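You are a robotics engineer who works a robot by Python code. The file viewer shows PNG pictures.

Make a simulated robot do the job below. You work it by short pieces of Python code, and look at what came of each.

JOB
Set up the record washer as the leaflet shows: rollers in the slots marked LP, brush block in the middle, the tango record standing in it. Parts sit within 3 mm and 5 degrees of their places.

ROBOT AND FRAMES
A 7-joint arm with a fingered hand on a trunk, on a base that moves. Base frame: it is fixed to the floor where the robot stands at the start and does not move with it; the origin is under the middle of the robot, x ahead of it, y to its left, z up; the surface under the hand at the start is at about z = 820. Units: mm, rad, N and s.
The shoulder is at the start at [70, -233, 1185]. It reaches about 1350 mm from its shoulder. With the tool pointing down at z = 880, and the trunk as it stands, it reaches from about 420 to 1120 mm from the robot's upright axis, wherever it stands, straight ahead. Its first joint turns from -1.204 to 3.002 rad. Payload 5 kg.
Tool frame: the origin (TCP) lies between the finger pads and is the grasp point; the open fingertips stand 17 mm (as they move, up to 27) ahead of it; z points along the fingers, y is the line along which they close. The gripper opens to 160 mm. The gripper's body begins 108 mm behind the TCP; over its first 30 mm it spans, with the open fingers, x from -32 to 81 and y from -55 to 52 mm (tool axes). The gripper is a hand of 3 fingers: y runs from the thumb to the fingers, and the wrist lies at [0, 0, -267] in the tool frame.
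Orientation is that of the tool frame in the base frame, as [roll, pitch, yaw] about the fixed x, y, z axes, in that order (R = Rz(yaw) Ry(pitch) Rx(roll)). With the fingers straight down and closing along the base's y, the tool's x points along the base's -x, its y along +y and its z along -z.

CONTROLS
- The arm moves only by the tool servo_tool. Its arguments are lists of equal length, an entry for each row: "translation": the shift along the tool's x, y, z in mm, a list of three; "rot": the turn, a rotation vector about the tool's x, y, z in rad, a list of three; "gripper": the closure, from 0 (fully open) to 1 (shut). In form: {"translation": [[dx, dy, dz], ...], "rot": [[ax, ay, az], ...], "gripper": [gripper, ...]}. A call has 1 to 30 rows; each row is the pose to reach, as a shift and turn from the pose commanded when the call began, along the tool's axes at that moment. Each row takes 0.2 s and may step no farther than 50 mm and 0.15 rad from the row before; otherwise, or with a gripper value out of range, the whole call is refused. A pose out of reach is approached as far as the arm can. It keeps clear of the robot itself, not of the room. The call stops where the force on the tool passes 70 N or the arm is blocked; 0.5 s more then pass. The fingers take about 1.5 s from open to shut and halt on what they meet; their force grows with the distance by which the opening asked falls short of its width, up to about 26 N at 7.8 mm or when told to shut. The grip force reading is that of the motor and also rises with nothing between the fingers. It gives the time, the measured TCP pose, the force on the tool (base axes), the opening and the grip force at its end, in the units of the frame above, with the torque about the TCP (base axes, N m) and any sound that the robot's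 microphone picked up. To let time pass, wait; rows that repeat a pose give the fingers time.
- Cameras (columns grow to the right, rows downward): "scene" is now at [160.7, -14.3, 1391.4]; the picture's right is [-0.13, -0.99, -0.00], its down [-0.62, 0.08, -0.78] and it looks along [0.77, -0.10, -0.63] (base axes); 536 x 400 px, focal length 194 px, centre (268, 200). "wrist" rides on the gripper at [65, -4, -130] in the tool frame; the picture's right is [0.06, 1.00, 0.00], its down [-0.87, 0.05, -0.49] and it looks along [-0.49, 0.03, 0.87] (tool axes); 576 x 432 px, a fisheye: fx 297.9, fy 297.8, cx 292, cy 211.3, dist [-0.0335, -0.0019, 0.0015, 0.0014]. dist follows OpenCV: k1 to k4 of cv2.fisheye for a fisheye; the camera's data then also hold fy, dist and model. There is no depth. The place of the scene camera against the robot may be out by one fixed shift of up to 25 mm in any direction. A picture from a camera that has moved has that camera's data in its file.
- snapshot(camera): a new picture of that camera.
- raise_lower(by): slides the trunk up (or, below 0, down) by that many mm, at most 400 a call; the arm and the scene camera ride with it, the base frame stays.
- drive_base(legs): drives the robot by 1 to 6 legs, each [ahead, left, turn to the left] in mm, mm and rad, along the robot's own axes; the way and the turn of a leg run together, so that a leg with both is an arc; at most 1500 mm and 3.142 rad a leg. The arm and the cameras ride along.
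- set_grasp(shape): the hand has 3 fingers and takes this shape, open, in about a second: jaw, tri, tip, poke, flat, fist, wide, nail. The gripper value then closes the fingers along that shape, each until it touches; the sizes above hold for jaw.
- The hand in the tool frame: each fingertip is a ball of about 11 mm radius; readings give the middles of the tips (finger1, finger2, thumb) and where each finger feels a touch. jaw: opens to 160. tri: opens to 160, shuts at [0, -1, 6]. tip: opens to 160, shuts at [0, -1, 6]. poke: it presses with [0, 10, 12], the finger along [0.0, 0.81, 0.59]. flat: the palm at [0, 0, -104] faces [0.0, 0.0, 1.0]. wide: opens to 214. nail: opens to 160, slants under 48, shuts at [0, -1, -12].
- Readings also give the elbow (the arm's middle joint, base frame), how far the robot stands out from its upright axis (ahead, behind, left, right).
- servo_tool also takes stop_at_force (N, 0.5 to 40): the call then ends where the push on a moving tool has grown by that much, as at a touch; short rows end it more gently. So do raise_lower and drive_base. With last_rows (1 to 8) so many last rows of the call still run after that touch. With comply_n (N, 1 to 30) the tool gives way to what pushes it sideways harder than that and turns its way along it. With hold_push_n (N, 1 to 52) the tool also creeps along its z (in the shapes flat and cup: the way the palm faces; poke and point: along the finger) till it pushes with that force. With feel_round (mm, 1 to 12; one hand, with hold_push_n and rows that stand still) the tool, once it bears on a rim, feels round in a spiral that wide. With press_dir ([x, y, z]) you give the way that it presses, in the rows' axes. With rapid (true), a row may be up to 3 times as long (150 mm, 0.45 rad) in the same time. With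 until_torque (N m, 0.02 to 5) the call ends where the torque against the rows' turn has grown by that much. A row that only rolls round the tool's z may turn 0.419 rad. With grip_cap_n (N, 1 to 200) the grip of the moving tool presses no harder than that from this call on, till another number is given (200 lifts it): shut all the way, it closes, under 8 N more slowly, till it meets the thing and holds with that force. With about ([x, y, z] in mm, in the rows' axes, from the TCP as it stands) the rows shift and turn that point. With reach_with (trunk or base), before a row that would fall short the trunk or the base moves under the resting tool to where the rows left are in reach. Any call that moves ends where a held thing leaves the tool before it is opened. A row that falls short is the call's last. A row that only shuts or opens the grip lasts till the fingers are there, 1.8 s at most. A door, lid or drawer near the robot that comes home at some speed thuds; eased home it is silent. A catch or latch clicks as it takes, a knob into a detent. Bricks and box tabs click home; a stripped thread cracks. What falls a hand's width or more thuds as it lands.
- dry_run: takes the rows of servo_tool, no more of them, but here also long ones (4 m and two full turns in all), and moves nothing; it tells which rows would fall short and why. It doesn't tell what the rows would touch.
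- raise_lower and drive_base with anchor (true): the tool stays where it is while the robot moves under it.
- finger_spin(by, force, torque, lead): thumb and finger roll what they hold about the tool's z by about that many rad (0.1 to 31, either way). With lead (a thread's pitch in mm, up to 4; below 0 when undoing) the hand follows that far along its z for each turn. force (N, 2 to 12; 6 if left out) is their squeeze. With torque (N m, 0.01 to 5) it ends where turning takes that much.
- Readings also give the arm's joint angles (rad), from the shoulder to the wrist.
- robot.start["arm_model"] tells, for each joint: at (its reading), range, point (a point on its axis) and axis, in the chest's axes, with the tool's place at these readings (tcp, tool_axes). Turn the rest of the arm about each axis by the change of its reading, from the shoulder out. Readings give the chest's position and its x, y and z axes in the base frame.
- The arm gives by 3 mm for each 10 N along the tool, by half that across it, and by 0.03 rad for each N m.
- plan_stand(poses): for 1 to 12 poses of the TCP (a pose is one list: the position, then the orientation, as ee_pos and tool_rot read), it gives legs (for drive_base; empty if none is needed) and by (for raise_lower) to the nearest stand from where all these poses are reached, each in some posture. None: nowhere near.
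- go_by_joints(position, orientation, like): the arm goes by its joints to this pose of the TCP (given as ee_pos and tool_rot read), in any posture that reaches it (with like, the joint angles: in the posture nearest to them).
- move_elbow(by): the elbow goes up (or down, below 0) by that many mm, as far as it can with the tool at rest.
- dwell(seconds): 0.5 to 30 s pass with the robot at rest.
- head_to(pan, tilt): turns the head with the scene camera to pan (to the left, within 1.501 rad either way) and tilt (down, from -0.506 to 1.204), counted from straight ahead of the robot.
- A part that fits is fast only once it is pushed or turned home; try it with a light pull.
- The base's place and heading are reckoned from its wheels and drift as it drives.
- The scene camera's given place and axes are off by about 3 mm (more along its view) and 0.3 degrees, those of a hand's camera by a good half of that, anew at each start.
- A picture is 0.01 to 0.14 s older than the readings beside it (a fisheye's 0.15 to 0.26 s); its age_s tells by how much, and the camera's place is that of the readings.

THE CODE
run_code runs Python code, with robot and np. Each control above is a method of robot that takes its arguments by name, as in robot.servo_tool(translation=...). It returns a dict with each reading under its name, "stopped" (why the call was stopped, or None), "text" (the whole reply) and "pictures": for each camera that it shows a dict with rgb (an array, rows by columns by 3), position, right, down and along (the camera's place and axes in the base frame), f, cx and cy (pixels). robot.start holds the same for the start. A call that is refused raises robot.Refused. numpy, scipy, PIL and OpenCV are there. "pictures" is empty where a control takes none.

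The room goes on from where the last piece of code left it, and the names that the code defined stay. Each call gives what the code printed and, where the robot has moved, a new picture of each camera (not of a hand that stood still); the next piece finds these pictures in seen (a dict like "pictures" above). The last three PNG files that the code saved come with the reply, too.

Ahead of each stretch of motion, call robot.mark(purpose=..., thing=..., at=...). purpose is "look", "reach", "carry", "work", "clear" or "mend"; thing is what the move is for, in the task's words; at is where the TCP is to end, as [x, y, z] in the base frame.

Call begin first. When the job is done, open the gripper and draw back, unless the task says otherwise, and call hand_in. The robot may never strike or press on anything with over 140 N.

Request:
begin()

```text
The code runs in /workdir/runs/start0.
time_s: 0.0
ee_pos: [640.6, 264.1, 1128.2]
tool_rot: [3.141, -0.002, -3.141]
force: [0.0, 0.2, 0.1]
moment: [0.0, 0.05, -0.03]
opening: 160.1
grasp_force: 0.1
shape: jaw
fingertips: [[15.3, 90.1, 7.6], [-15.2, 90.1, 6.6], [0.1, -92.4, 5.7]]
joint angles: [2.164, -0.065, -1.669, 1.524, -1.461, 0.593, 1.593]
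elbow: [534.1, -159.1, 1492.7]
trunk travel left (down, up): [-575.0, 365.0]
robot x, y, heading: [2.4, 1.0, -0.005]
stands out: [695.0, 280.0, 366.0, 307.0]
chest position: [5.1, -1.2, 1185.0]
chest axes: [[1.0, 0.0, -0.0044], [0.0, 1.0, 0.0006], [0.0044, -0.0006, 1.0]]
head pan, tilt: [-0.127, 0.675]
at 0 s; pictures: scene, wrist
```

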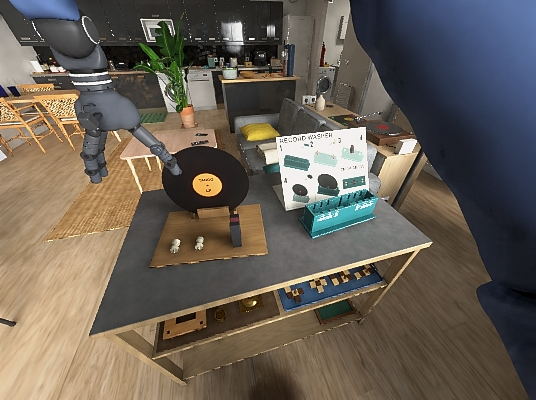

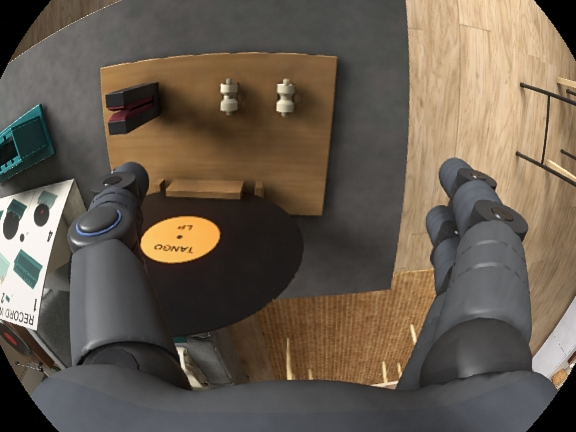

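```python
import cv2, json
from PIL import Image
st=robot.start
print(st.keys())
for k,v in st.items():
    if k not in('pictures','text'): print(k, v)
for c,p in st['pictures'].items():
    print(c,{k:(v if k!='rgb' else v.shape) for k,v in p.items()})
def crop(p,x0,y0,x1,y1,s,name):
    im=Image.fromarray(np.asarray(p['rgb']).astype(np.uint8)).crop((x0,y0,x1,y1)).resize((int((x1-x0)*s),int((y1-y0)*s)),Image.LANCZOS)
    im.save(name)
S0=st['pictures']['scene'];W0=st['pictures']['wrist']
crop(S0,260,115,400,250,7,'a.png')
crop(S0,140,135,290,280,7,'b.png')
crop(W0,0,30,350,350,3,'c.png')
```

```text
dict_keys(['stopped', 'text', 'time_s', 'ee_pos', 'tool_rot', 'force', 'moment', 'opening', 'grasp_force', 'shape', 'fingertips', 'joint angles', 'elbow', 'trunk travel left (down, up)', 'robot x, y, heading', 'stands out', 'chest position', 'chest axes', 'head pan, tilt', 'pictures', 'arm_model'])
stopped None
time_s 0.0
ee_pos [640.6, 264.1, 1128.2]
tool_rot [3.141, -0.002, -3.141]
force [0.0, 0.2, 0.1]
moment [0.0, 0.05, -0.03]
opening 160.1
grasp_force 0.1
shape jaw
fingertips [[15.3, 90.1, 7.6], [-15.2, 90.1, 6.6], [0.1, -92.4, 5.7]]
joint angles [2.164, -0.065, -1.669, 1.524, -1.461, 0.593, 1.593]
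elbow [534.1, -159.1, 1492.7]
trunk travel left (down, up) [-575.0, 365.0]
robot x, y, heading [2.4, 1.0, -0.005]
stands out [695.0, 280.0, 366.0, 307.0]
chest position [5.1, -1.2, 1185.0]
chest axes [[1.0, 0.0, -0.0044], [0.0, 1.0, 0.0006], [0.0044, -0.0006, 1.0]]
head pan, tilt [-0.127, 0.675]
arm_model {'at': [2.16351, -0.06545, -1.66906, 1.5242, -1.46067, 0.59376, 1.59314], 'range': [[-1.15192, 2.96706], [-0.40143, 2.56563], [-2.56563, 2.56563], [0.03491, 2.51327], [-1.46608, 1.46608], [-2.00713, 2.00713], [-3.00197, 3.00197]], 'point': [[64.8, -144.5, 0.9], [64.8, -232.4, 1.0], [203.8, -221.4, 95.5], [528.2, -158.1, 311.6], [576.2, 264.7, 293.9], [629.5, 265.8, 216.2], [629.9, 265.7, 161.2]], 'axis': [[0.0, -1.0, 0.0006], [0.5623, -0.0005, -0.8269], [0.8252, 0.0658, 0.561], [-0.5649, 0.0985, 0.8193], [0.8242, 0.0194, 0.5659], [-0.0226, 0.9997, -0.0015], [0.0079, -0.0013, -1.0]], 'slides': [False, False, False, False, False, False, False], 'tcp': [631.6, 265.4, -50.5], 'tool_axes': [[-1.0, -0.0002, -0.0079], [-0.0002, 1.0, -0.0013], [0.0079, -0.0013, -1.0]]}
scene {'position': array([ 160.7,  -14.3, 1391.4]), 'right': array([-1.273e-01, -9.919e-01, -1.000e-04]), 'down': array([-0.6238,  0.0801, -0.7774]), 'along': array([ 0.7711, -0.0989, -0.629 ]), 'f': 194.1, 'cx': 268.0, 'cy': 200.0, 'age_s': 0.046, 'rgb': (400, 536, 3)}
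wrist {'position': array([ 576.2,  261.3, 1258.2]), 'right': array([-6.27e-02,  9.98e-01, -2.00e-04]), 'down': array([0.8693, 0.0547, 0.4912]), 'along': array([ 0.4903,  0.0306, -0.871 ]), 'f': 297.9, 'cx': 292.0, 'cy': 211.3, 'fy': 297.8, 'dist': array([-0.0335, -0.0019,  0.0015,  0.0014]), 'model': 'fisheye', 'age_s': 0.195, 'rgb': (432, 576, 3)}
at 0 s; pictures: a.png, b.png, c.png
```

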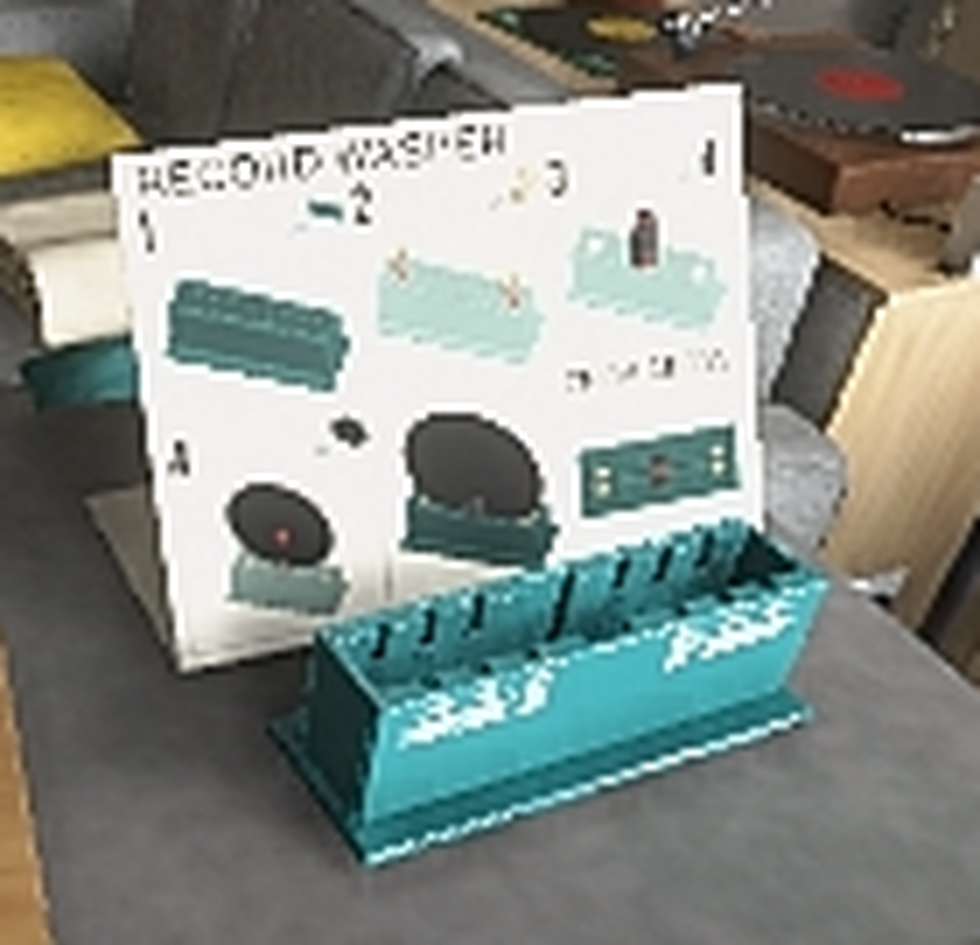

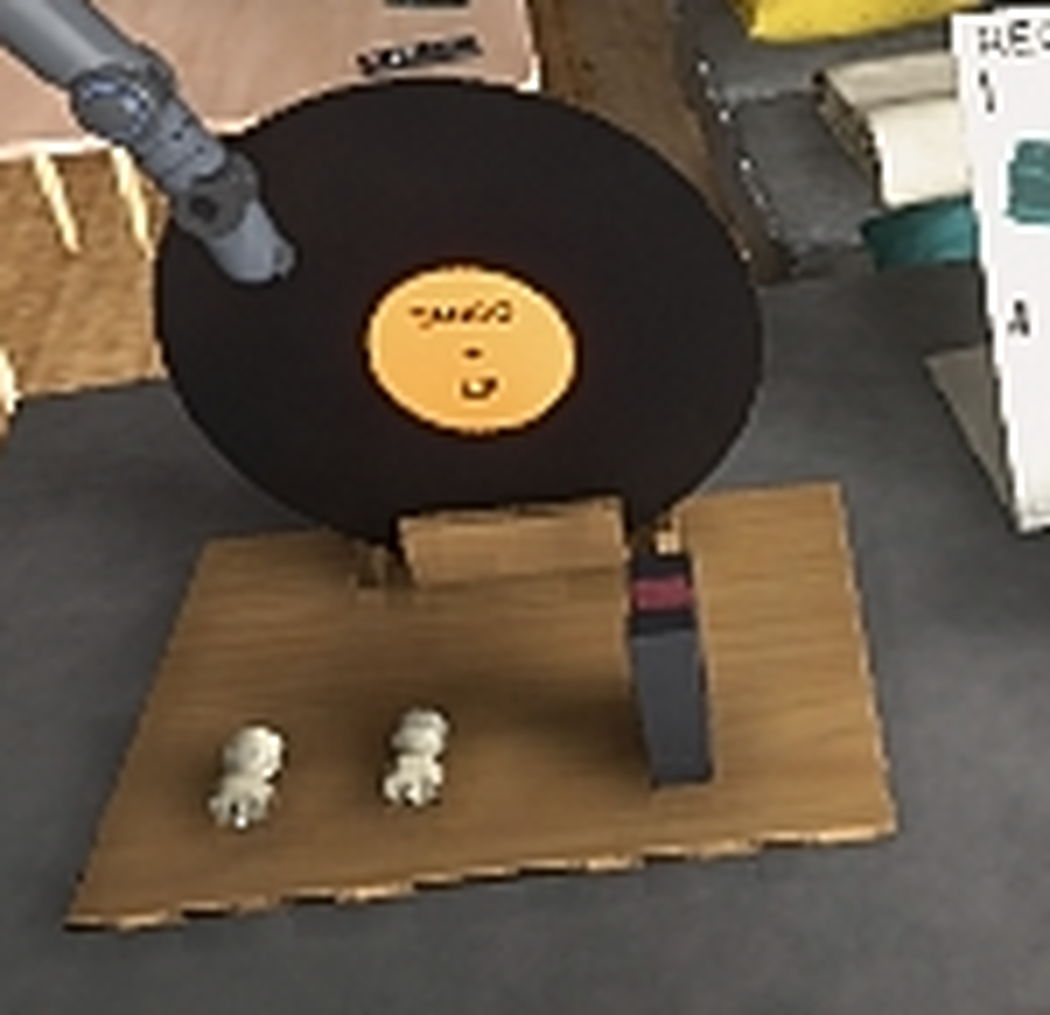

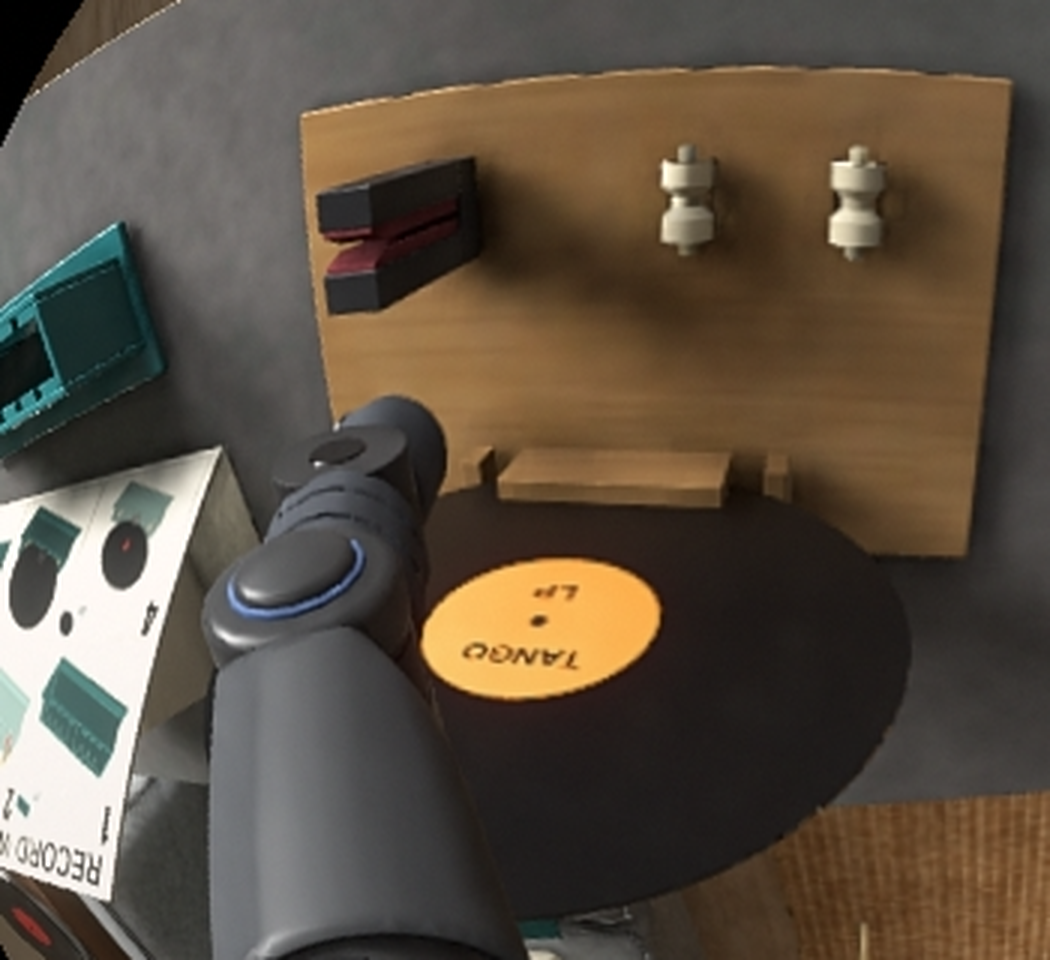

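```python
from scipy.spatial.transform import Rotation as Rot
np.set_printoptions(precision=2,suppress=True,linewidth=150)
def ray(p,u,v):
    if p.get('model')=='fisheye':
        K=np.array([[p['f'],0,p['cx']],[0,p['fy'],p['cy']],[0,0,1.]])
        x=(u-p['cx'])/p['f'];y=(v-p['cy'])/p['fy']
        td=np.hypot(x,y);th=td;k=p['dist']
        for i in range(20):
            f=th*(1+k[0]*th**2+k[1]*th**4+k[2]*th**6+k[3]*th**8)-td
            df=1+3*k[0]*th**2+5*k[1]*th**4+7*k[2]*th**6+9*k[3]*th**8
            th-=f/df
        s=np.sin(th)/max(td,1e-9)
        d=np.array([x*s,y*s,np.cos(th)])
    else:
        d=np.array([(u-p['cx'])/p['f'],(v-p['cy'])/p['f'],1.])
    d=d[0]*np.array(p['right'])+d[1]*np.array(p['down'])+d[2]*np.array(p['along'])
    return np.array(p['position'],float),d/np.linalg.norm(d)
def onz(p,u,v,z):
    o,d=ray(p,u,v);return o+d*(z-o[2])/d[2]
def proj(p,X):
    X=np.atleast_2d(np.array(X,float))-np.array(p['position'])
    x=X@np.array(p['right']);y=X@np.array(p['down']);z=X@np.array(p['along'])
    if p.get('model')=='fisheye':
        r=np.hypot(x,y);th=np.arctan2(r,z);k=p['dist']
        td=th*(1+k[0]*th**2+k[1]*th**4+k[2]*th**6+k[3]*th**8)
        s=td/np.maximum(r,1e-9)
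        return np.c_[p['cx']+p['f']*x*s,p['cy']+p['fy']*y*s]
    return np.c_[p['cx']+p['f']*x/z,p['cy']+p['f']*y/z]
def tri(*obs):
    A=np.zeros((3,3));b=np.zeros(3);rs=[]
    for p,u,v in obs:
        o,d=ray(p,u,v);M=np.eye(3)-np.outer(d,d);A+=M;b+=M@o;rs.append((o,M))
    X=np.linalg.solve(A,b)
    return X,[round(float(np.linalg.norm(M@(X-o))),1) for o,M in rs]
def cs(x,y,x0,y0,s): return (x0+x/s-0.5,y0+y/s-0.5)
A=lambda x,y:cs(x,y,260,115,7)
B=lambda x,y:cs(x,y,140,135,7)
C=lambda x,y:cs(x,y,0,30,3)
print('board corners')
for b,c in [((66,925),(1012,80)),((895,828),(301,116)),((207,541),(968,555))]:
    print(tri((S0,*B(*b)),(W0,*C(*c))), onz(S0,*B(*b),820),onz(W0,*C(*c),820))
print('rollers')
for b,c in [((247,775),(856,203)),((417,757),(687,200))]:
    print(tri((S0,*B(*b)),(W0,*C(*c))))
print('label',tri((S0,*B(473,353)),(W0,*C(539,621))))
print('brush top near corners',tri((S0,*B(630,635)),(W0,*C(370,190))),tri((S0,*B(697,628)),(W0,*C(318,197))))
print('brush bottom near',tri((S0,*B(655,785)),(W0,*C(475,157))))
print('washer base', tri((S0,*A(368,862)),(W0,*C(123,222))), tri((S0,*A(268,730)),(W0,*C(165,372))))
print([onz(S0,*A(*q),820) for q in [(368,862),(268,730),(815,712)]])
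print('washer top',tri((S0,*A(383,705)),(W0,*C(35,295))),tri((S0,*A(315,630)),(W0,*C(68,392))))
print('leaflet', tri((S0,*A(180,670)),(W0,*C(220,447))),tri((S0,*A(112,157)),(W0,*C(110,900))))
```

```text
board corners
(array([564.3 , 325.37, 822.81]), [1.3, 1.3]) [565.73 328.27 820.  ] [564.92 324.64 820.  ]
(array([571.31, -63.68, 815.89]), [1.7, 1.7]) [569.92 -64.5  820.  ] [570.4  -58.99 820.  ]
(array([818.83, 325.84, 833.31]), [0.7, 0.7]) [835.16 333.46 820.  ] [825.89 328.44 820.  ]
rollers
(array([630.32, 255.41, 838.33]), [1.0, 1.0])
(array([632.18, 174.06, 836.01]), [0.3, 0.3])
label (array([779.02, 135.97, 979.53]), [2.8, 2.8])
brush top near corners (array([609.81,  55.29, 930.8 ]), [2.2, 2.2]) (array([610.74,  25.12, 929.21]), [3.2, 3.2])
brush bottom near (array([607.91,  55.73, 823.03]), [1.7, 1.7])
washer base (array([ 615.56, -239.12,  814.88]), [4.2, 4.2]) (array([ 722.62, -211.62,  816.66]), [1.8, 1.8])
[array([ 615.91, -240.42,  820.  ]), array([ 721.5 , -211.75,  820.  ]), array([ 694.4 , -544.33,  820.  ])]
washer top (array([ 639.35, -240.57,  907.24]), [5.5, 5.5]) (array([ 703.2 , -223.12,  906.48]), [4.9, 4.9])
leaflet (array([ 778.16, -168.47,  819.06]), [2.8, 2.8]) (array([ 931.52, -143.82, 1085.01]), [6.5, 6.5])
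at 0 s; pictures: none, as the robot has not moved
```

```python
crop(W0,205,65,310,130,10,'a.png')
crop(W0,0,90,70,190,10,'b.png')
crop(W0,95,70,175,145,12,'c.png')
```

```text
at 0 s; pictures: a.png, b.png, c.png
```

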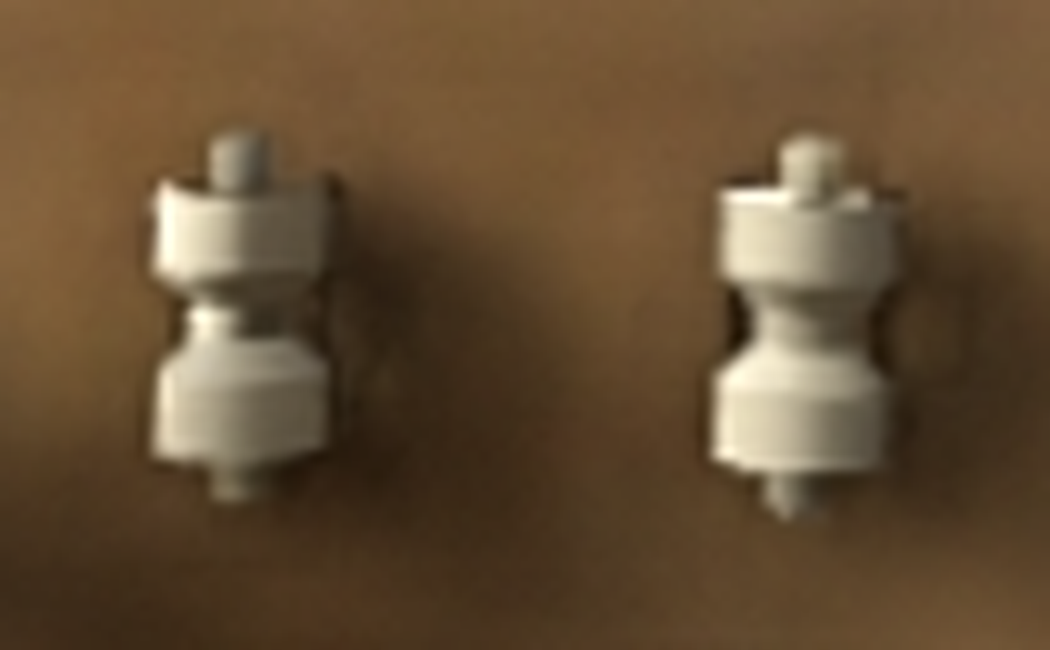

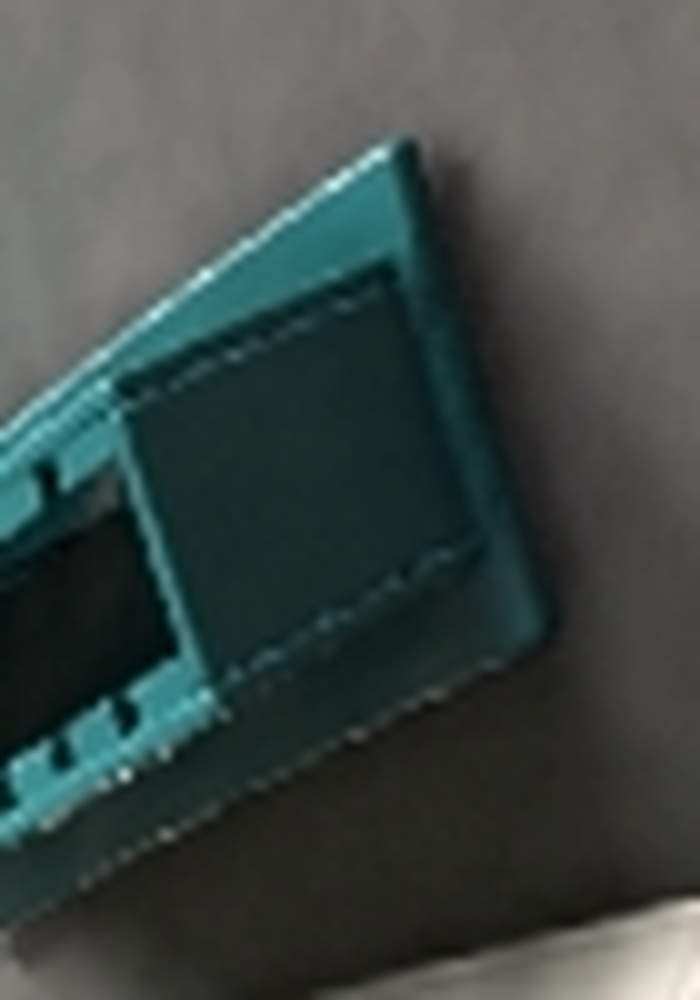

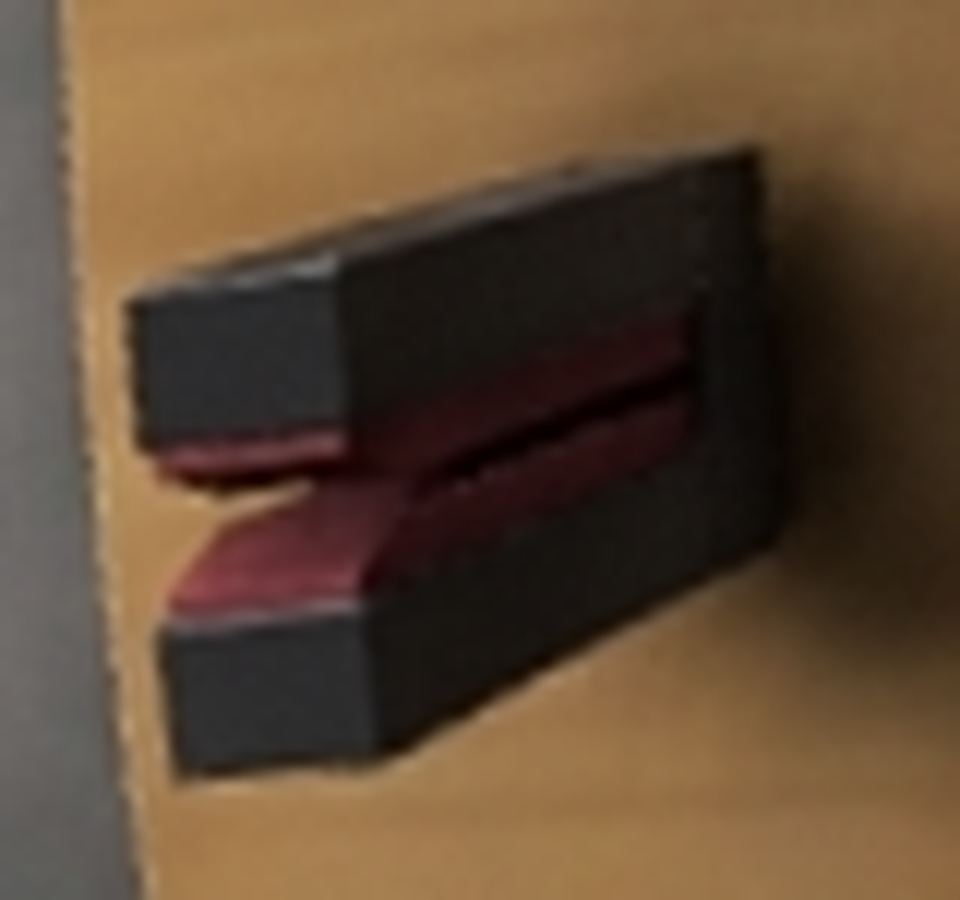

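```python
a=lambda x,y:cs(x,y,205,65,10)
for nm,pts in {'r2':[(240,130),(240,503),(153,270),(330,270),(153,185),(153,460),(185,320)],'r1':[(812,133),(790,520),(720,270),(897,270),(720,190),(712,460)]}.items():
    print(nm,[onz(W0,*a(*q),837) for q in pts])
b=lambda x,y:cs(x,y,0,90,10)
print([onz(W0,*b(*q),907) for q in [(108,385),(222,712),(118,455),(185,655),(47,470),(125,715),(62,752)]])
print([onz(W0,*b(*q),818) for q in [(405,140),(555,635)]])
print([onz(W0,*b(*q),824) for q in [(395,262),(490,548)]])
c=lambda x,y:cs(x,y,95,70,12)
print([onz(W0,*c(*q),930) for q in [(128,300),(335,275),(140,440),(345,428),(160,630),(362,605),(175,782),(378,765)]])
print([onz(W0,*c(*q),823) for q in [(762,148),(790,535)]])
```

```text
r2 [array([604.31, 173.96, 837.  ]), array([659.68, 174.78, 837.  ]), array([624.89, 161.62, 837.  ]), array([624.91, 187.44, 837.  ]), array([612.29, 161.45, 837.  ]), array([653.29, 161.77, 837.  ]), array([632.35, 166.43, 837.  ])]
r1 [array([602.87, 254.18, 837.  ]), array([659.56, 254.33, 837.  ]), array([623.4 , 242.54, 837.  ]), array([622.02, 267.15, 837.  ]), array([611.78, 241.93, 837.  ]), array([651.27, 242.81, 837.  ])]
[array([ 635.85, -235.95,  907.  ]), array([ 700.23, -217.38,  907.  ]), array([ 649.18, -236.54,  907.  ]), array([ 688.67, -226.16,  907.  ]), array([ 649.45, -264.56,  907.  ]), array([ 699.29, -253.44,  907.  ]), array([ 705.77, -282.22,  907.  ])]
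[array([ 612.55, -232.07,  818.  ]), array([ 719.83, -206.05,  818.  ])]
[array([ 636.39, -233.49,  824.  ]), array([ 698.42, -215.88,  824.  ])]
[array([607.74,  28.39, 930.  ]), array([607.94,  56.25, 930.  ]), array([623.29,  28.66, 930.  ]), array([624.39,  56.34, 930.  ]), array([644.59,  29.03, 930.  ]), array([643.64,  56.74, 930.  ]), array([661.86,  28.75, 930.  ]), array([661.27,  56.81, 930.  ])]
[array([606.87,  57.57, 823.  ]), array([659.43,  59.58, 823.  ])]
at 0 s; pictures: none, as the robot has not moved
```

```python
def Rm(rpy): return Rot.from_euler('xyz',rpy).as_matrix()
def Rdown(yaw=0.,tilt=0.,pitch=0.):
    # yaw about base z; tilt about the (yawed) base x; pitch about (yawed) base y
    return Rot.from_euler('z',yaw).as_matrix()@Rot.from_euler('y',pitch).as_matrix()@Rot.from_euler('x',tilt).as_matrix()@np.diag([-1.,1,-1])
G={'p':np.array(st['ee_pos'],float),'R':Rm(st['tool_rot']),'g':0.0,'last':st}
def show(r):
    for k in ['stopped','time_s','ee_pos','tool_rot','force','moment','opening','grasp_force','fingertips','joint angles','elbow','trunk travel left (down, up)']:
        if k in r: print(' ',k,r[k])
    for k in r:
        if k not in st and k not in('pictures','text'): print('  *',k,r[k])
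def sync(r):
    G['p']=np.array(r['ee_pos'],float);G['R']=Rm(r['tool_rot']);G['last']=r
def path(wps,vmax=40.,wmax=0.12,ease=True,minrows=1):
    """wps: list of (p,R,g); smooth path from the commanded pose"""
    from scipy.interpolate import PchipInterpolator
    P=[G['p']]+[np.array(w[0],float) for w in wps];Rs=[G['R']]+[w[1] for w in wps];gs=[G['g']]+[w[2] for w in wps]
    rv=[Rot.from_matrix(G['R'].T@R).as_rotvec() for R in Rs]
    s=[0]
    for i in range(1,len(P)):
        s.append(s[-1]+max(np.linalg.norm(P[i]-P[i-1])/vmax,Rot.from_matrix(Rs[i-1].T@Rs[i]).magnitude()/wmax,0.3))
    f=PchipInterpolator(s,np.c_[np.array(P),np.array(rv),gs])
    n=max(minrows,int(np.ceil(s[-1]*(1.25 if ease else 1))))
    while True:
        t=np.arange(0,n+1)/n
        if ease: t=0.55*t+0.45*(0.5-0.5*np.cos(np.pi*t))
        Y=f(t*s[-1])
        dp=np.linalg.norm(np.diff(Y[:,:3],axis=0),axis=1).max();dr=np.linalg.norm(np.diff(Y[:,3:6],axis=0),axis=1).max()
        if dp<49 and dr<0.147: break
        n+=1
    Y=Y[1:]
    rows=dict(translation=[(G['R'].T@(y[:3]-G['p'])).tolist() for y in Y],rot=[y[3:6].tolist() for y in Y],gripper=[float(np.clip(y[6],0,1)) for y in Y])
    return rows,(P[-1],Rs[-1],gs[-1]),Y
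def go(wps,vmax=40.,wmax=0.12,ease=True,minrows=1,hold=0,quiet=False,**kw):
    rows,end,Y=path(wps,vmax,wmax,ease,minrows)
    for i in range(hold):
        for k in rows: rows[k].append(rows[k][-1])
    r=robot.servo_tool(**rows,**kw)
    G['g']=end[2];G['last']=r
    if r['stopped'] or kw.get('hold_push_n') or kw.get('comply_n') or np.linalg.norm(np.array(r['ee_pos'])-end[0])>6: sync(r);print('  (synced)')
    else: G['p'],G['R']=end[0].copy(),end[1].copy()
    if not quiet: show(r)
    return r
def dry(wps,**kw):
    rows,end,Y=path(wps,**kw)
    r=robot.dry_run(**rows);print(len(Y),r['text'])
robot.mark(purpose='reach',thing='first roller',at=[631,254,843])
r=robot.set_grasp(shape='tip');print(r['text'])
dry([([631,254,900],Rdown(),0.6),([631,254,843],Rdown(),0.7)])
print(robot.plan_stand(poses=[[631,254,843,np.pi,0,np.pi],[675,-260,920,np.pi,0,np.pi+0.25],[740,-510,920,np.pi,0,np.pi+0.25],[779,136,1110,np.pi,0,np.pi/2],[779,136,1110,np.pi,0,-np.pi/2]])['text'])
```

```text
time_s: 0.9
ee_pos: [640.3, 264.0, 1128.4]
tool_rot: [3.141, -0.002, -3.141]
force: [0.0, -0.4, -0.4]
moment: [0.05, -0.01, -0.02]
opening: 160.1
grasp_force: 0.1
shape: tip
fingertips: [[15.3, 90.1, 7.6], [-15.2, 90.1, 6.6], [0.1, -92.4, 5.7]]
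joint angles: [2.162, -0.065, -1.669, 1.524, -1.461, 0.593, 1.593]
elbow: [534.1, -159.1, 1492.7]
trunk travel left (down, up): [-575.0, 365.0]
robot x, y, heading: [2.4, 1.0, -0.005]
stands out: [695.0, 280.0, 366.0, 307.0]
chest position: [5.1, -1.2, 1185.0]
chest axes: [[1.0, 0.0, -0.0044], [0.0, 1.0, 0.0007], [0.0044, -0.0007, 1.0]]
head pan, tilt: [-0.127, 0.675]
9 every row is in reach
fingertips at the last pose, as now bent (base frame): [[616.0, 344.0, 837.0], [646.0, 344.0, 837.0], [631.0, 162.0, 839.0]]
legs: []
by: 0.0
at 1 s; pictures: scene, wrist
```

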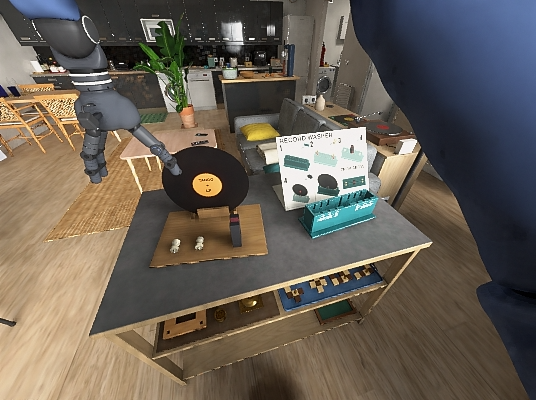

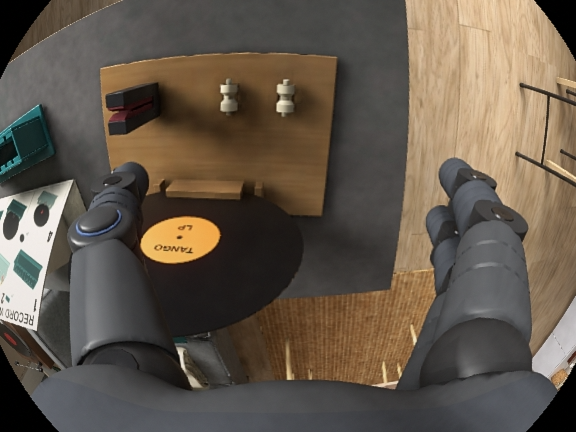

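```python
sync(r)
r=go([([631,254,915],Rdown(),0.68)],vmax=35)
```

```text
stopped None
  time_s 3.7
  ee_pos [630.5, 254.3, 915.4]
  tool_rot [3.141, -0.002, -3.141]
  force [-0.4, 0.0, 0.4]
  moment [0.01, 0.0, 0.0]
  opening 47.2
  grasp_force 0.0
  fingertips [[14.8, 31.9, 6.3], [-15.5, 32.5, 6.5], [1.0, -34.5, 3.5]]
  joint angles [2.058, -0.091, -1.939, 1.71, -1.094, 0.421, 1.812]
  elbow [566.7, -148.8, 1434.0]
  trunk travel left (down, up) [-575.0, 365.0]
  * joints allow a turn about the tool's z of [1.222, -3.142]
at 4 s; pictures: scene, wrist
```

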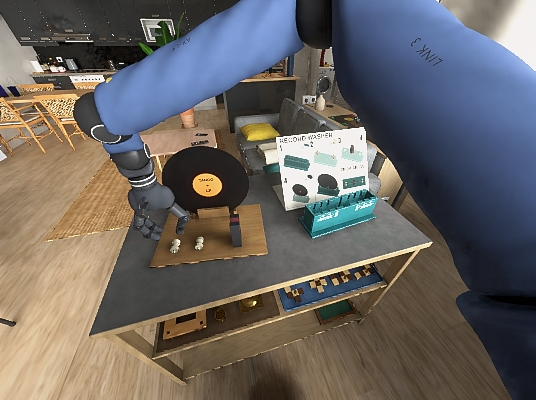

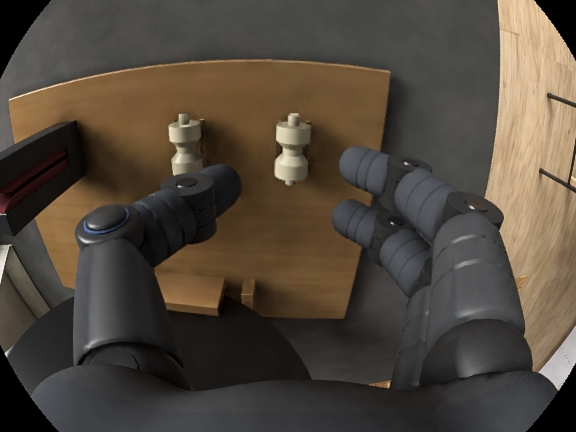

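```python
W1=seen['wrist'];S1=seen['scene']
print({k:v for k,v in W1.items() if k!='rgb'})
crop(W1,160,100,330,200,6,'a.png')
crop(S1,110,150,220,260,9,'b.png')
def tool_pt(p,r,u,v,xplane):
    R=Rm(r['tool_rot']);o,d=ray(p,u,v);o=R.T@(o-np.array(r['ee_pos']));d=R.T@d
    return o+d*(xplane-o[0])/d[0]
print('f1 joints',tool_pt(W1,r,411,163,27),tool_pt(W1,r,475,208,28))
print('th joints',tool_pt(W1,r,187,182,13),tool_pt(W1,r,104,217,16))
R=Rm(r['tool_rot']);print(proj(W1,[np.array(r['ee_pos'])+R@np.array(t) for t in r['fingertips']]))
```

```text
{'position': array([ 567.4,  250.8, 1045.8]), 'right': array([-0.06,  1.  ,  0.  ]), 'down': array([0.87, 0.05, 0.49]), 'along': array([ 0.49,  0.03, -0.87]), 'f': 297.9, 'cx': 292.0, 'cy': 211.3, 'fy': 297.8, 'dist': array([-0.03, -0.  ,  0.  ,  0.  ]), 'model': 'fisheye', 'age_s': 0.177}
f1 joints [ 27.    48.78 -19.53] [ 28.    57.06 -59.33]
th joints [ 13.   -44.39 -20.64] [ 16.   -64.02 -56.94]
[[356.78 164.55]
 [349.15 216.96]
 [222.35 184.89]]
at 4 s; pictures: a.png, b.png
```

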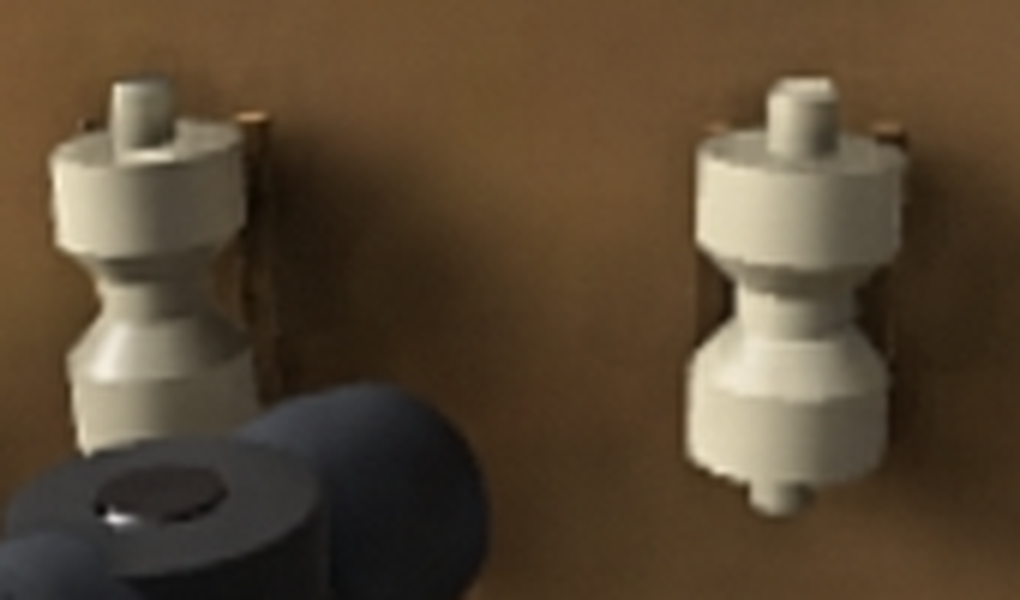

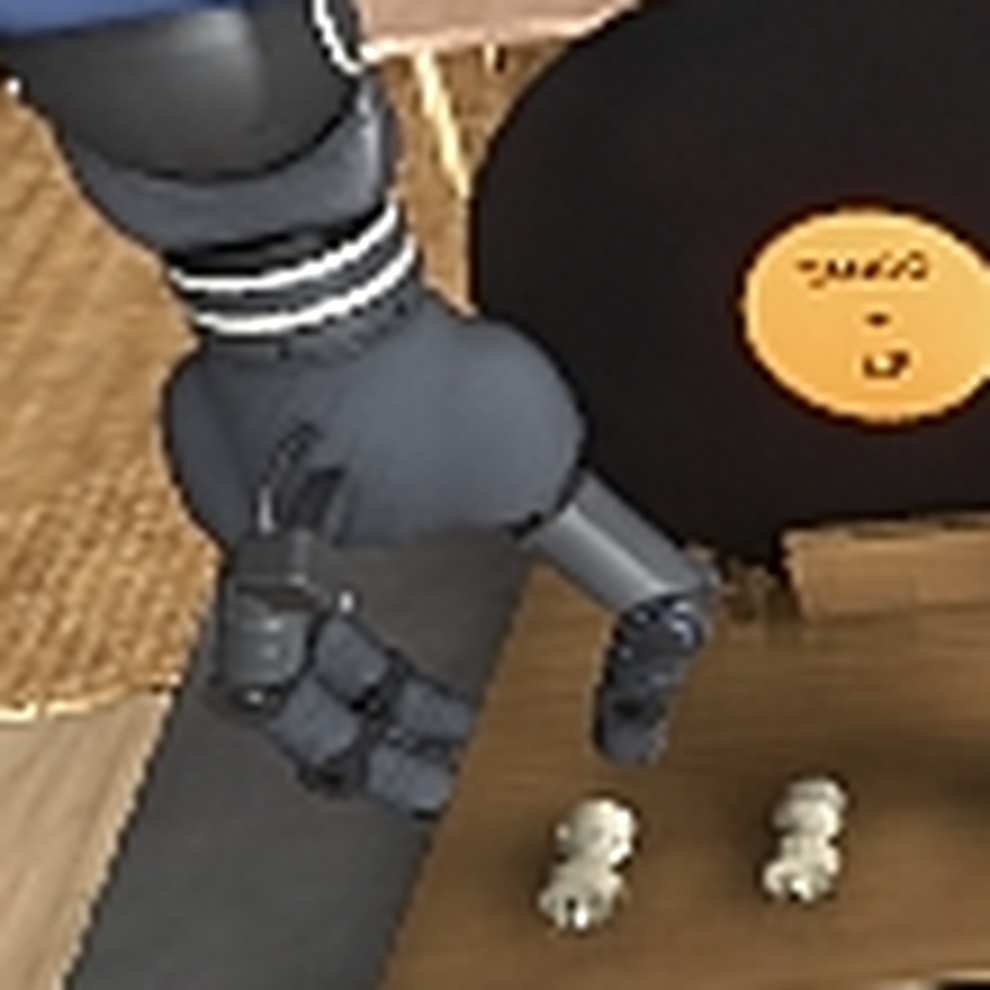

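```python
from scipy.optimize import least_squares, minimize
def circ(c,ax,rad,n=48):
    ax=np.array(ax,float);ax/=np.linalg.norm(ax)
    u=np.cross(ax,[0,0,1.]);u/=np.linalg.norm(u);v=np.cross(ax,u)
    t=np.linspace(0,2*np.pi,n)
    return np.array(c)+rad*(np.outer(np.cos(t),u)+np.outer(np.sin(t),v))
def roller_mask(p,c,ax,prof,box,s=6):
    x0,y0,x1,y1=box
    m=np.zeros(((y1-y0)*s,(x1-x0)*s),np.uint8);ax=np.array(ax)/np.linalg.norm(ax)
    for (a0,r0),(a1,r1) in prof:
        q=np.r_[proj(p,circ(c+ax*a0,ax,r0)),proj(p,circ(c+ax*a1,ax,r1))]
        q=((q-[x0,y0]+0.5)*s-0.5)
        cv2.fillConvexPoly(m,cv2.convexHull((q*16).astype(np.int32)),255,cv2.LINE_AA,4)
    return m
def mkprof(R,L,g,n,rn,rp,Lp):
    return [((-Lp,rp),(Lp,rp)),((-L,R),(-g,R)),((g,R),(L,R)),((-g,R),(-n,rn)),((n,rn),(g,R)),((-n,rn),(n,rn))]
def softmask(p,box):
    x0,y0,x1,y1=box;im=np.asarray(p['rgb']).astype(float)[y0:y1,x0:x1]
    return im
for nm,p,box in [('W0',W0,(270,72,302,122)),('W1',W1,(268,106,318,192))]:
    im=softmask(p,box);print(nm,im[im.shape[0]//3,:,2].astype(int));print((im[im.shape[0]//3,:,2]/im[im.shape[0]//3,:,0]).round(2))
a1=lambda x,y:cs(x,y,160,100,6)
print(tri((W0,*a(808,235)),(W1,*a1(799,205))),tri((W0,*a(800,420)),(W1,*a1(787,425))))
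print(tri((W0,*a(241,228)),(W1,*a1(150,195))))
```

```text
W0 [ 55  53  52  53  52  47  68 135 187 194 189 184 176 167 157 144 128 110  93  81  76  69  65  61  41  30  34  33  35  38  37  35]
[0.46 0.45 0.45 0.46 0.46 0.45 0.57 0.74 0.81 0.82 0.81 0.81 0.8  0.8  0.81 0.8  0.79 0.77 0.76 0.74 0.75 0.74 0.74 0.72 0.6  0.48 0.47 0.45 0.45
 0.47 0.46 0.44]
W1 [ 46  45  44  43  44  44  39  44 153 187 185 182 182 181 180 178 175 172 168 163 157 150 145 140 133 126 118 110 100  90  83  77  70  68  67  66  64
  65  62  61  63  66  30  17  18  17  18  20  22  22]
[0.44 0.44 0.44 0.43 0.44 0.44 0.41 0.46 0.76 0.81 0.82 0.81 0.81 0.81 0.81 0.81 0.8  0.8  0.8  0.8  0.8  0.79 0.79 0.8  0.79 0.79 0.79 0.78 0.77
 0.76 0.75 0.75 0.74 0.75 0.75 0.74 0.73 0.73 0.72 0.73 0.72 0.73 0.55 0.39 0.39 0.37 0.39 0.41 0.42 0.41]
(array([615.77, 254.69, 856.71]), [0.1, 0.1]) (array([641.48, 255.01, 857.18]), [0.2, 0.2])
(array([618.32, 177.09, 847.08]), [0.8, 0.8])
at 4 s; pictures: none, as the robot has not moved
```

```python
def rollseg(p,box):
    im=softmask(p,box);ra=im[...,2]/np.maximum(im[...,0],1)
    return np.clip((ra-0.5)/0.2,0,1)
def rend(p,c,ax,prof,box,s=4):
    m=roller_mask(p,c,ax,prof,box,s).astype(float)/255
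    return cv2.resize(m,(box[2]-box[0],box[3]-box[1]),interpolation=cv2.INTER_AREA)
views=[(W0,(270,72,302,122)),(W1,(268,106,318,192))]
segs=[rollseg(p,b) for p,b in views]
def res(x):
    c=x[:3];ax=[np.cos(x[3]/30),np.sin(x[3]/30),0];prof=mkprof(*x[4:11])
    return np.concatenate([(cv2.GaussianBlur(rend(p,c,ax,prof,b)-s,(0,0),0.8)).ravel() for (p,b),s in zip(views,segs)])
def lsq(res,x0,h=0.3,it=15):
    x=np.array(x0,float);lam=1e-3;r0=res(x)
    for i in range(it):
        J=np.stack([(res(x+h*e)-res(x-h*e))/(2*h) for e in np.eye(len(x))],1)
        for k in range(8):
            H=J.T@J;dx=-np.linalg.solve(H+lam*np.diag(np.diag(H)+1e-6),J.T@r0);r1=res(x+dx)
            if r1@r1<r0@r0: x=x+dx;r0=r1;lam/=3;break
            lam*=5
        else: break
    return x,r0@r0
x,e=lsq(res,[631,254,837,0,12.5,20,8,3,7,4,28]);print(x,e)
for z in (830,833,836,839,842):
    xx,e=lsq(lambda y:res(np.r_[y[:2],z,y[2:]]),np.r_[x[:2],x[3:]],it=6);print(z,xx,e)
```

```text
[629.68 254.62 848.22   0.17  11.67  18.31   7.68   2.5    6.98   3.52  25.74] 16.395129581875533
830 [634.94 254.91   0.17  12.68  19.7    8.61   2.57   7.7    4.    27.69] 69.80968222458887
833 [634.15 254.86   0.18  12.52  19.57   8.38   2.61   7.56   3.87  27.46] 54.873332378127856
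836 [633.27 254.81   0.17  12.35  19.35   8.18   2.64   7.44   3.78  27.13] 42.619724776377076
839 [632.37 254.76   0.16  12.19  19.09   8.06   2.59   7.31   3.72  26.78] 31.928015994615436
842 [631.5  254.71   0.17  12.03  18.83   7.94   2.54   7.19   3.63  26.47] 23.630378522811775
at 4 s; pictures: none, as the robot has not moved
```

```python
def sheet(items,s,name,r=12):
    ims=[]
    for p,u,v in items:
        u0,v0=int(u)-r,int(v)-r
        im=Image.fromarray(np.asarray(p['rgb']).astype(np.uint8)).crop((u0,v0,u0+2*r+1,v0+2*r+1)).resize(((2*r+1)*s,(2*r+1)*s),Image.BICUBIC)
        im=np.array(im);im=(255*(im/255.)**0.7).astype(np.uint8)
        cx=int((u-u0+0.5)*s);cy=int((v-v0+0.5)*s)
        cv2.drawMarker(im,(cx,cy),(255,0,0),cv2.MARKER_CROSS,14,1)
        ims.append(im)
    n=int(np.ceil(len(ims)/4));ims+= [np.zeros_like(ims[0])]*(n*4-len(ims))
    Image.fromarray(np.vstack([np.hstack(ims[i*4:i*4+4]) for i in range(n)])).save(name)
pairs=[(C(1012,80),(390.5,71)),(C(301,116),(9,100)),(C(968,555),(345,319.5)),(C(722,505),(219,313))]
for p0,p1 in pairs: print(tri((W0,*p0),(W1,*p1)))
sheet([(W0,*p0) for p0,p1 in pairs]+[(W1,*p1) for p0,p1 in pairs],10,'a.png')
```

```text
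(array([566.08, 322.87, 831.48]), [0.9, 0.9])
(array([571.12, -55.42, 824.8 ]), [0.7, 0.7])
(array([816.13, 325.08, 837.54]), [0.7, 0.7])
(array([777.01, 197.04, 869.48]), [0.0, 0.0])
at 4 s; pictures: a.png
```

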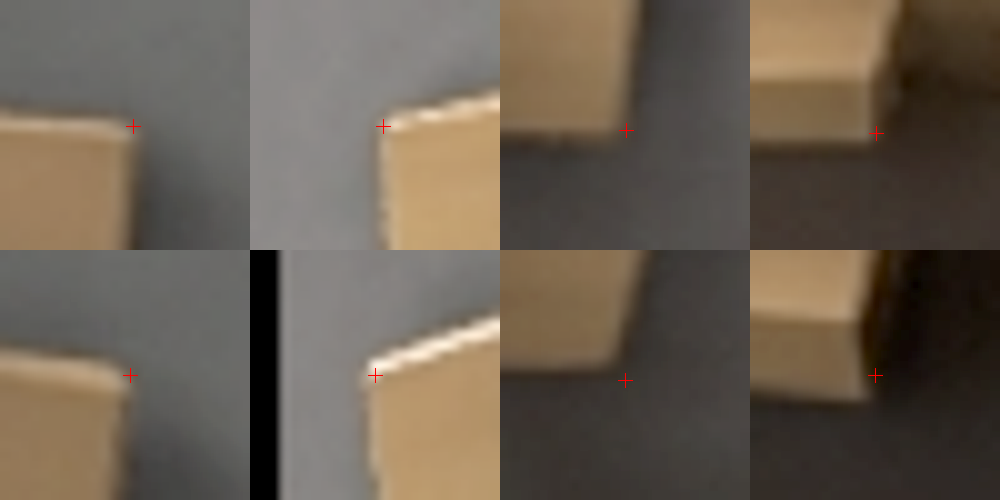

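```python
pairs=[((336.7,57.0),(390.4,72.3)),((99.8,68.4),(8.3,99.9)),((321.6,215.0),(343.8,318.4)),((239.7,198.6),(218.3,315.3))]
for p0,p1 in pairs: print(tri((W0,*p0),(W1,*p1)))
for p in (W0,W1):
    print(np.array(p['right']).round(4).tolist(),np.array(p['down']).round(4).tolist(),np.array(p['along']).round(4).tolist())
crop(W1,0,100,110,250,7,'a.png')
im=np.asarray(W1['rgb']).astype(float);im=(255*(im/255)**0.55).astype(np.uint8)
crop({'rgb':im},0,100,110,250,7,'a.png')
crop({'rgb':im},160,100,330,200,6,'b.png')
```

```text
(array([567.22, 322.72, 832.  ]), [0.7, 0.7])
(array([571.13, -54.05, 826.86]), [0.2, 0.2])
(array([819.84, 325.  , 832.77]), [0.7, 0.7])
(array([776.71, 196.9 , 872.62]), [0.0, 0.0])
[-0.0627, 0.998, -0.0002] [0.8693, 0.0547, 0.4912] [0.4903, 0.0306, -0.871]
[-0.0608, 0.9981, 0.0019] [0.8699, 0.052, 0.4905] [0.4894, 0.0316, -0.8715]
at 4 s; pictures: a.png, b.png
```

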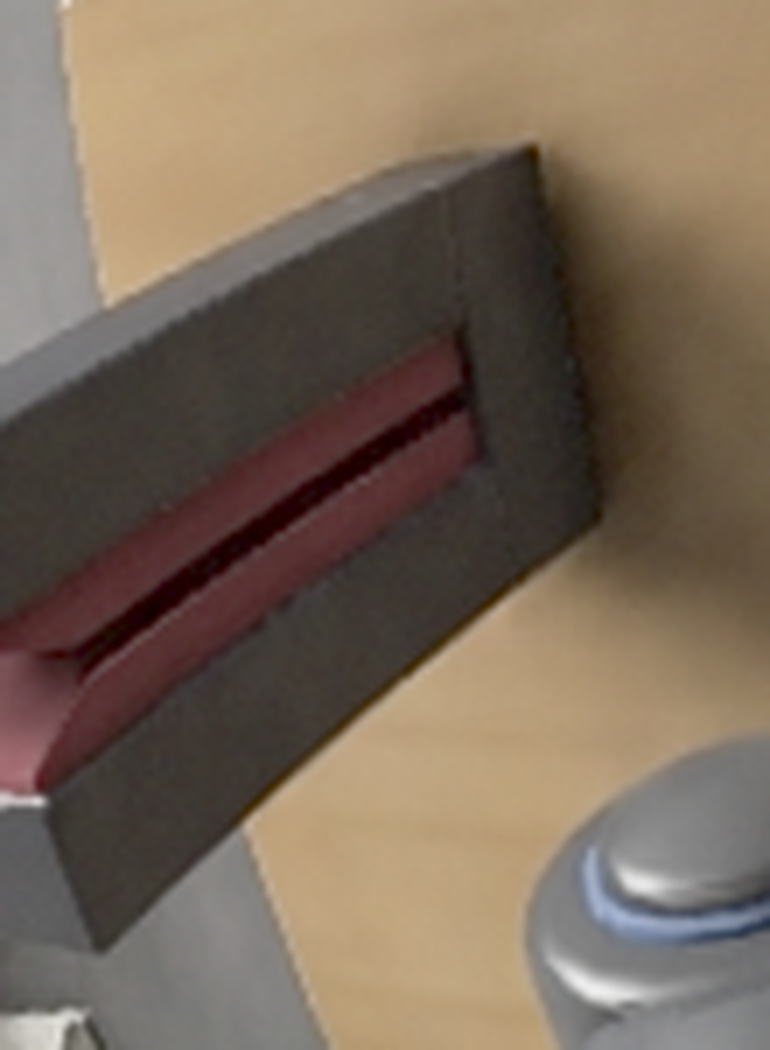

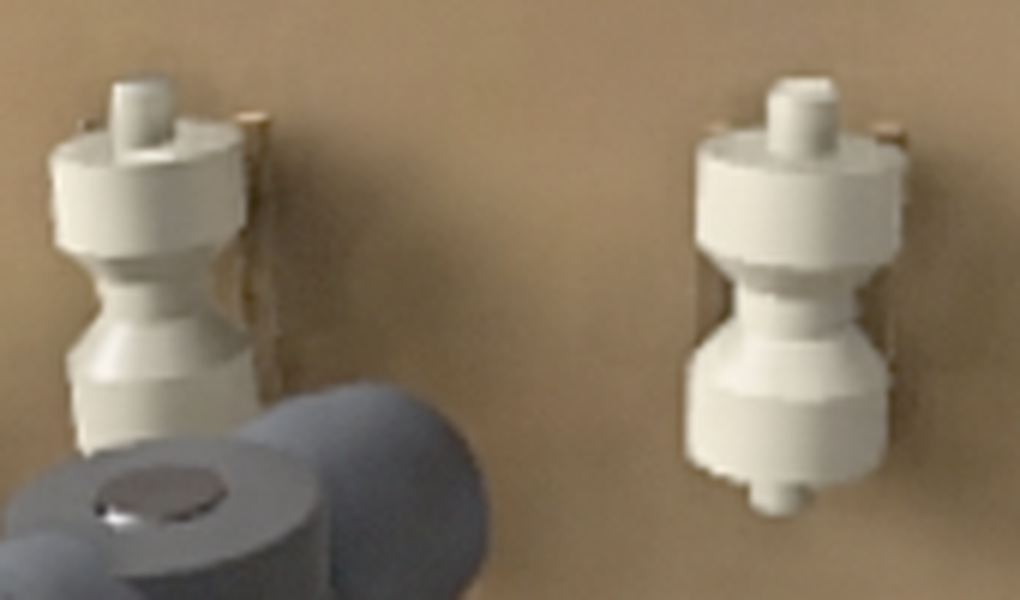

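```python
r=go([([631.6,256.8,857],Rdown(),0.73)],vmax=22)
W2=seen['wrist'] if 'wrist' not in r['pictures'] else r['pictures']['wrist']
print(r['pictures'].keys())
```

```text
stopped None
  time_s 5.0
  ee_pos [632.8, 257.9, 857.9]
  tool_rot [3.141, -0.002, -3.141]
  force [0.1, 0.5, 0.1]
  moment [0.0, -0.02, -0.01]
  opening 41.6
  grasp_force 0.1
  fingertips [[15.8, 31.3, 6.9], [-15.0, 31.2, 6.4], [0.0, -34.3, 4.6]]
  joint angles [1.99, -0.113, -1.983, 1.698, -1.063, 0.354, 1.815]
  elbow [579.5, -135.7, 1396.8]
  trunk travel left (down, up) [-575.0, 365.0]
  * joints allow a turn about the tool's z of [1.222, -2.967]
dict_keys([])
at 5 s; pictures: scene, wrist
```

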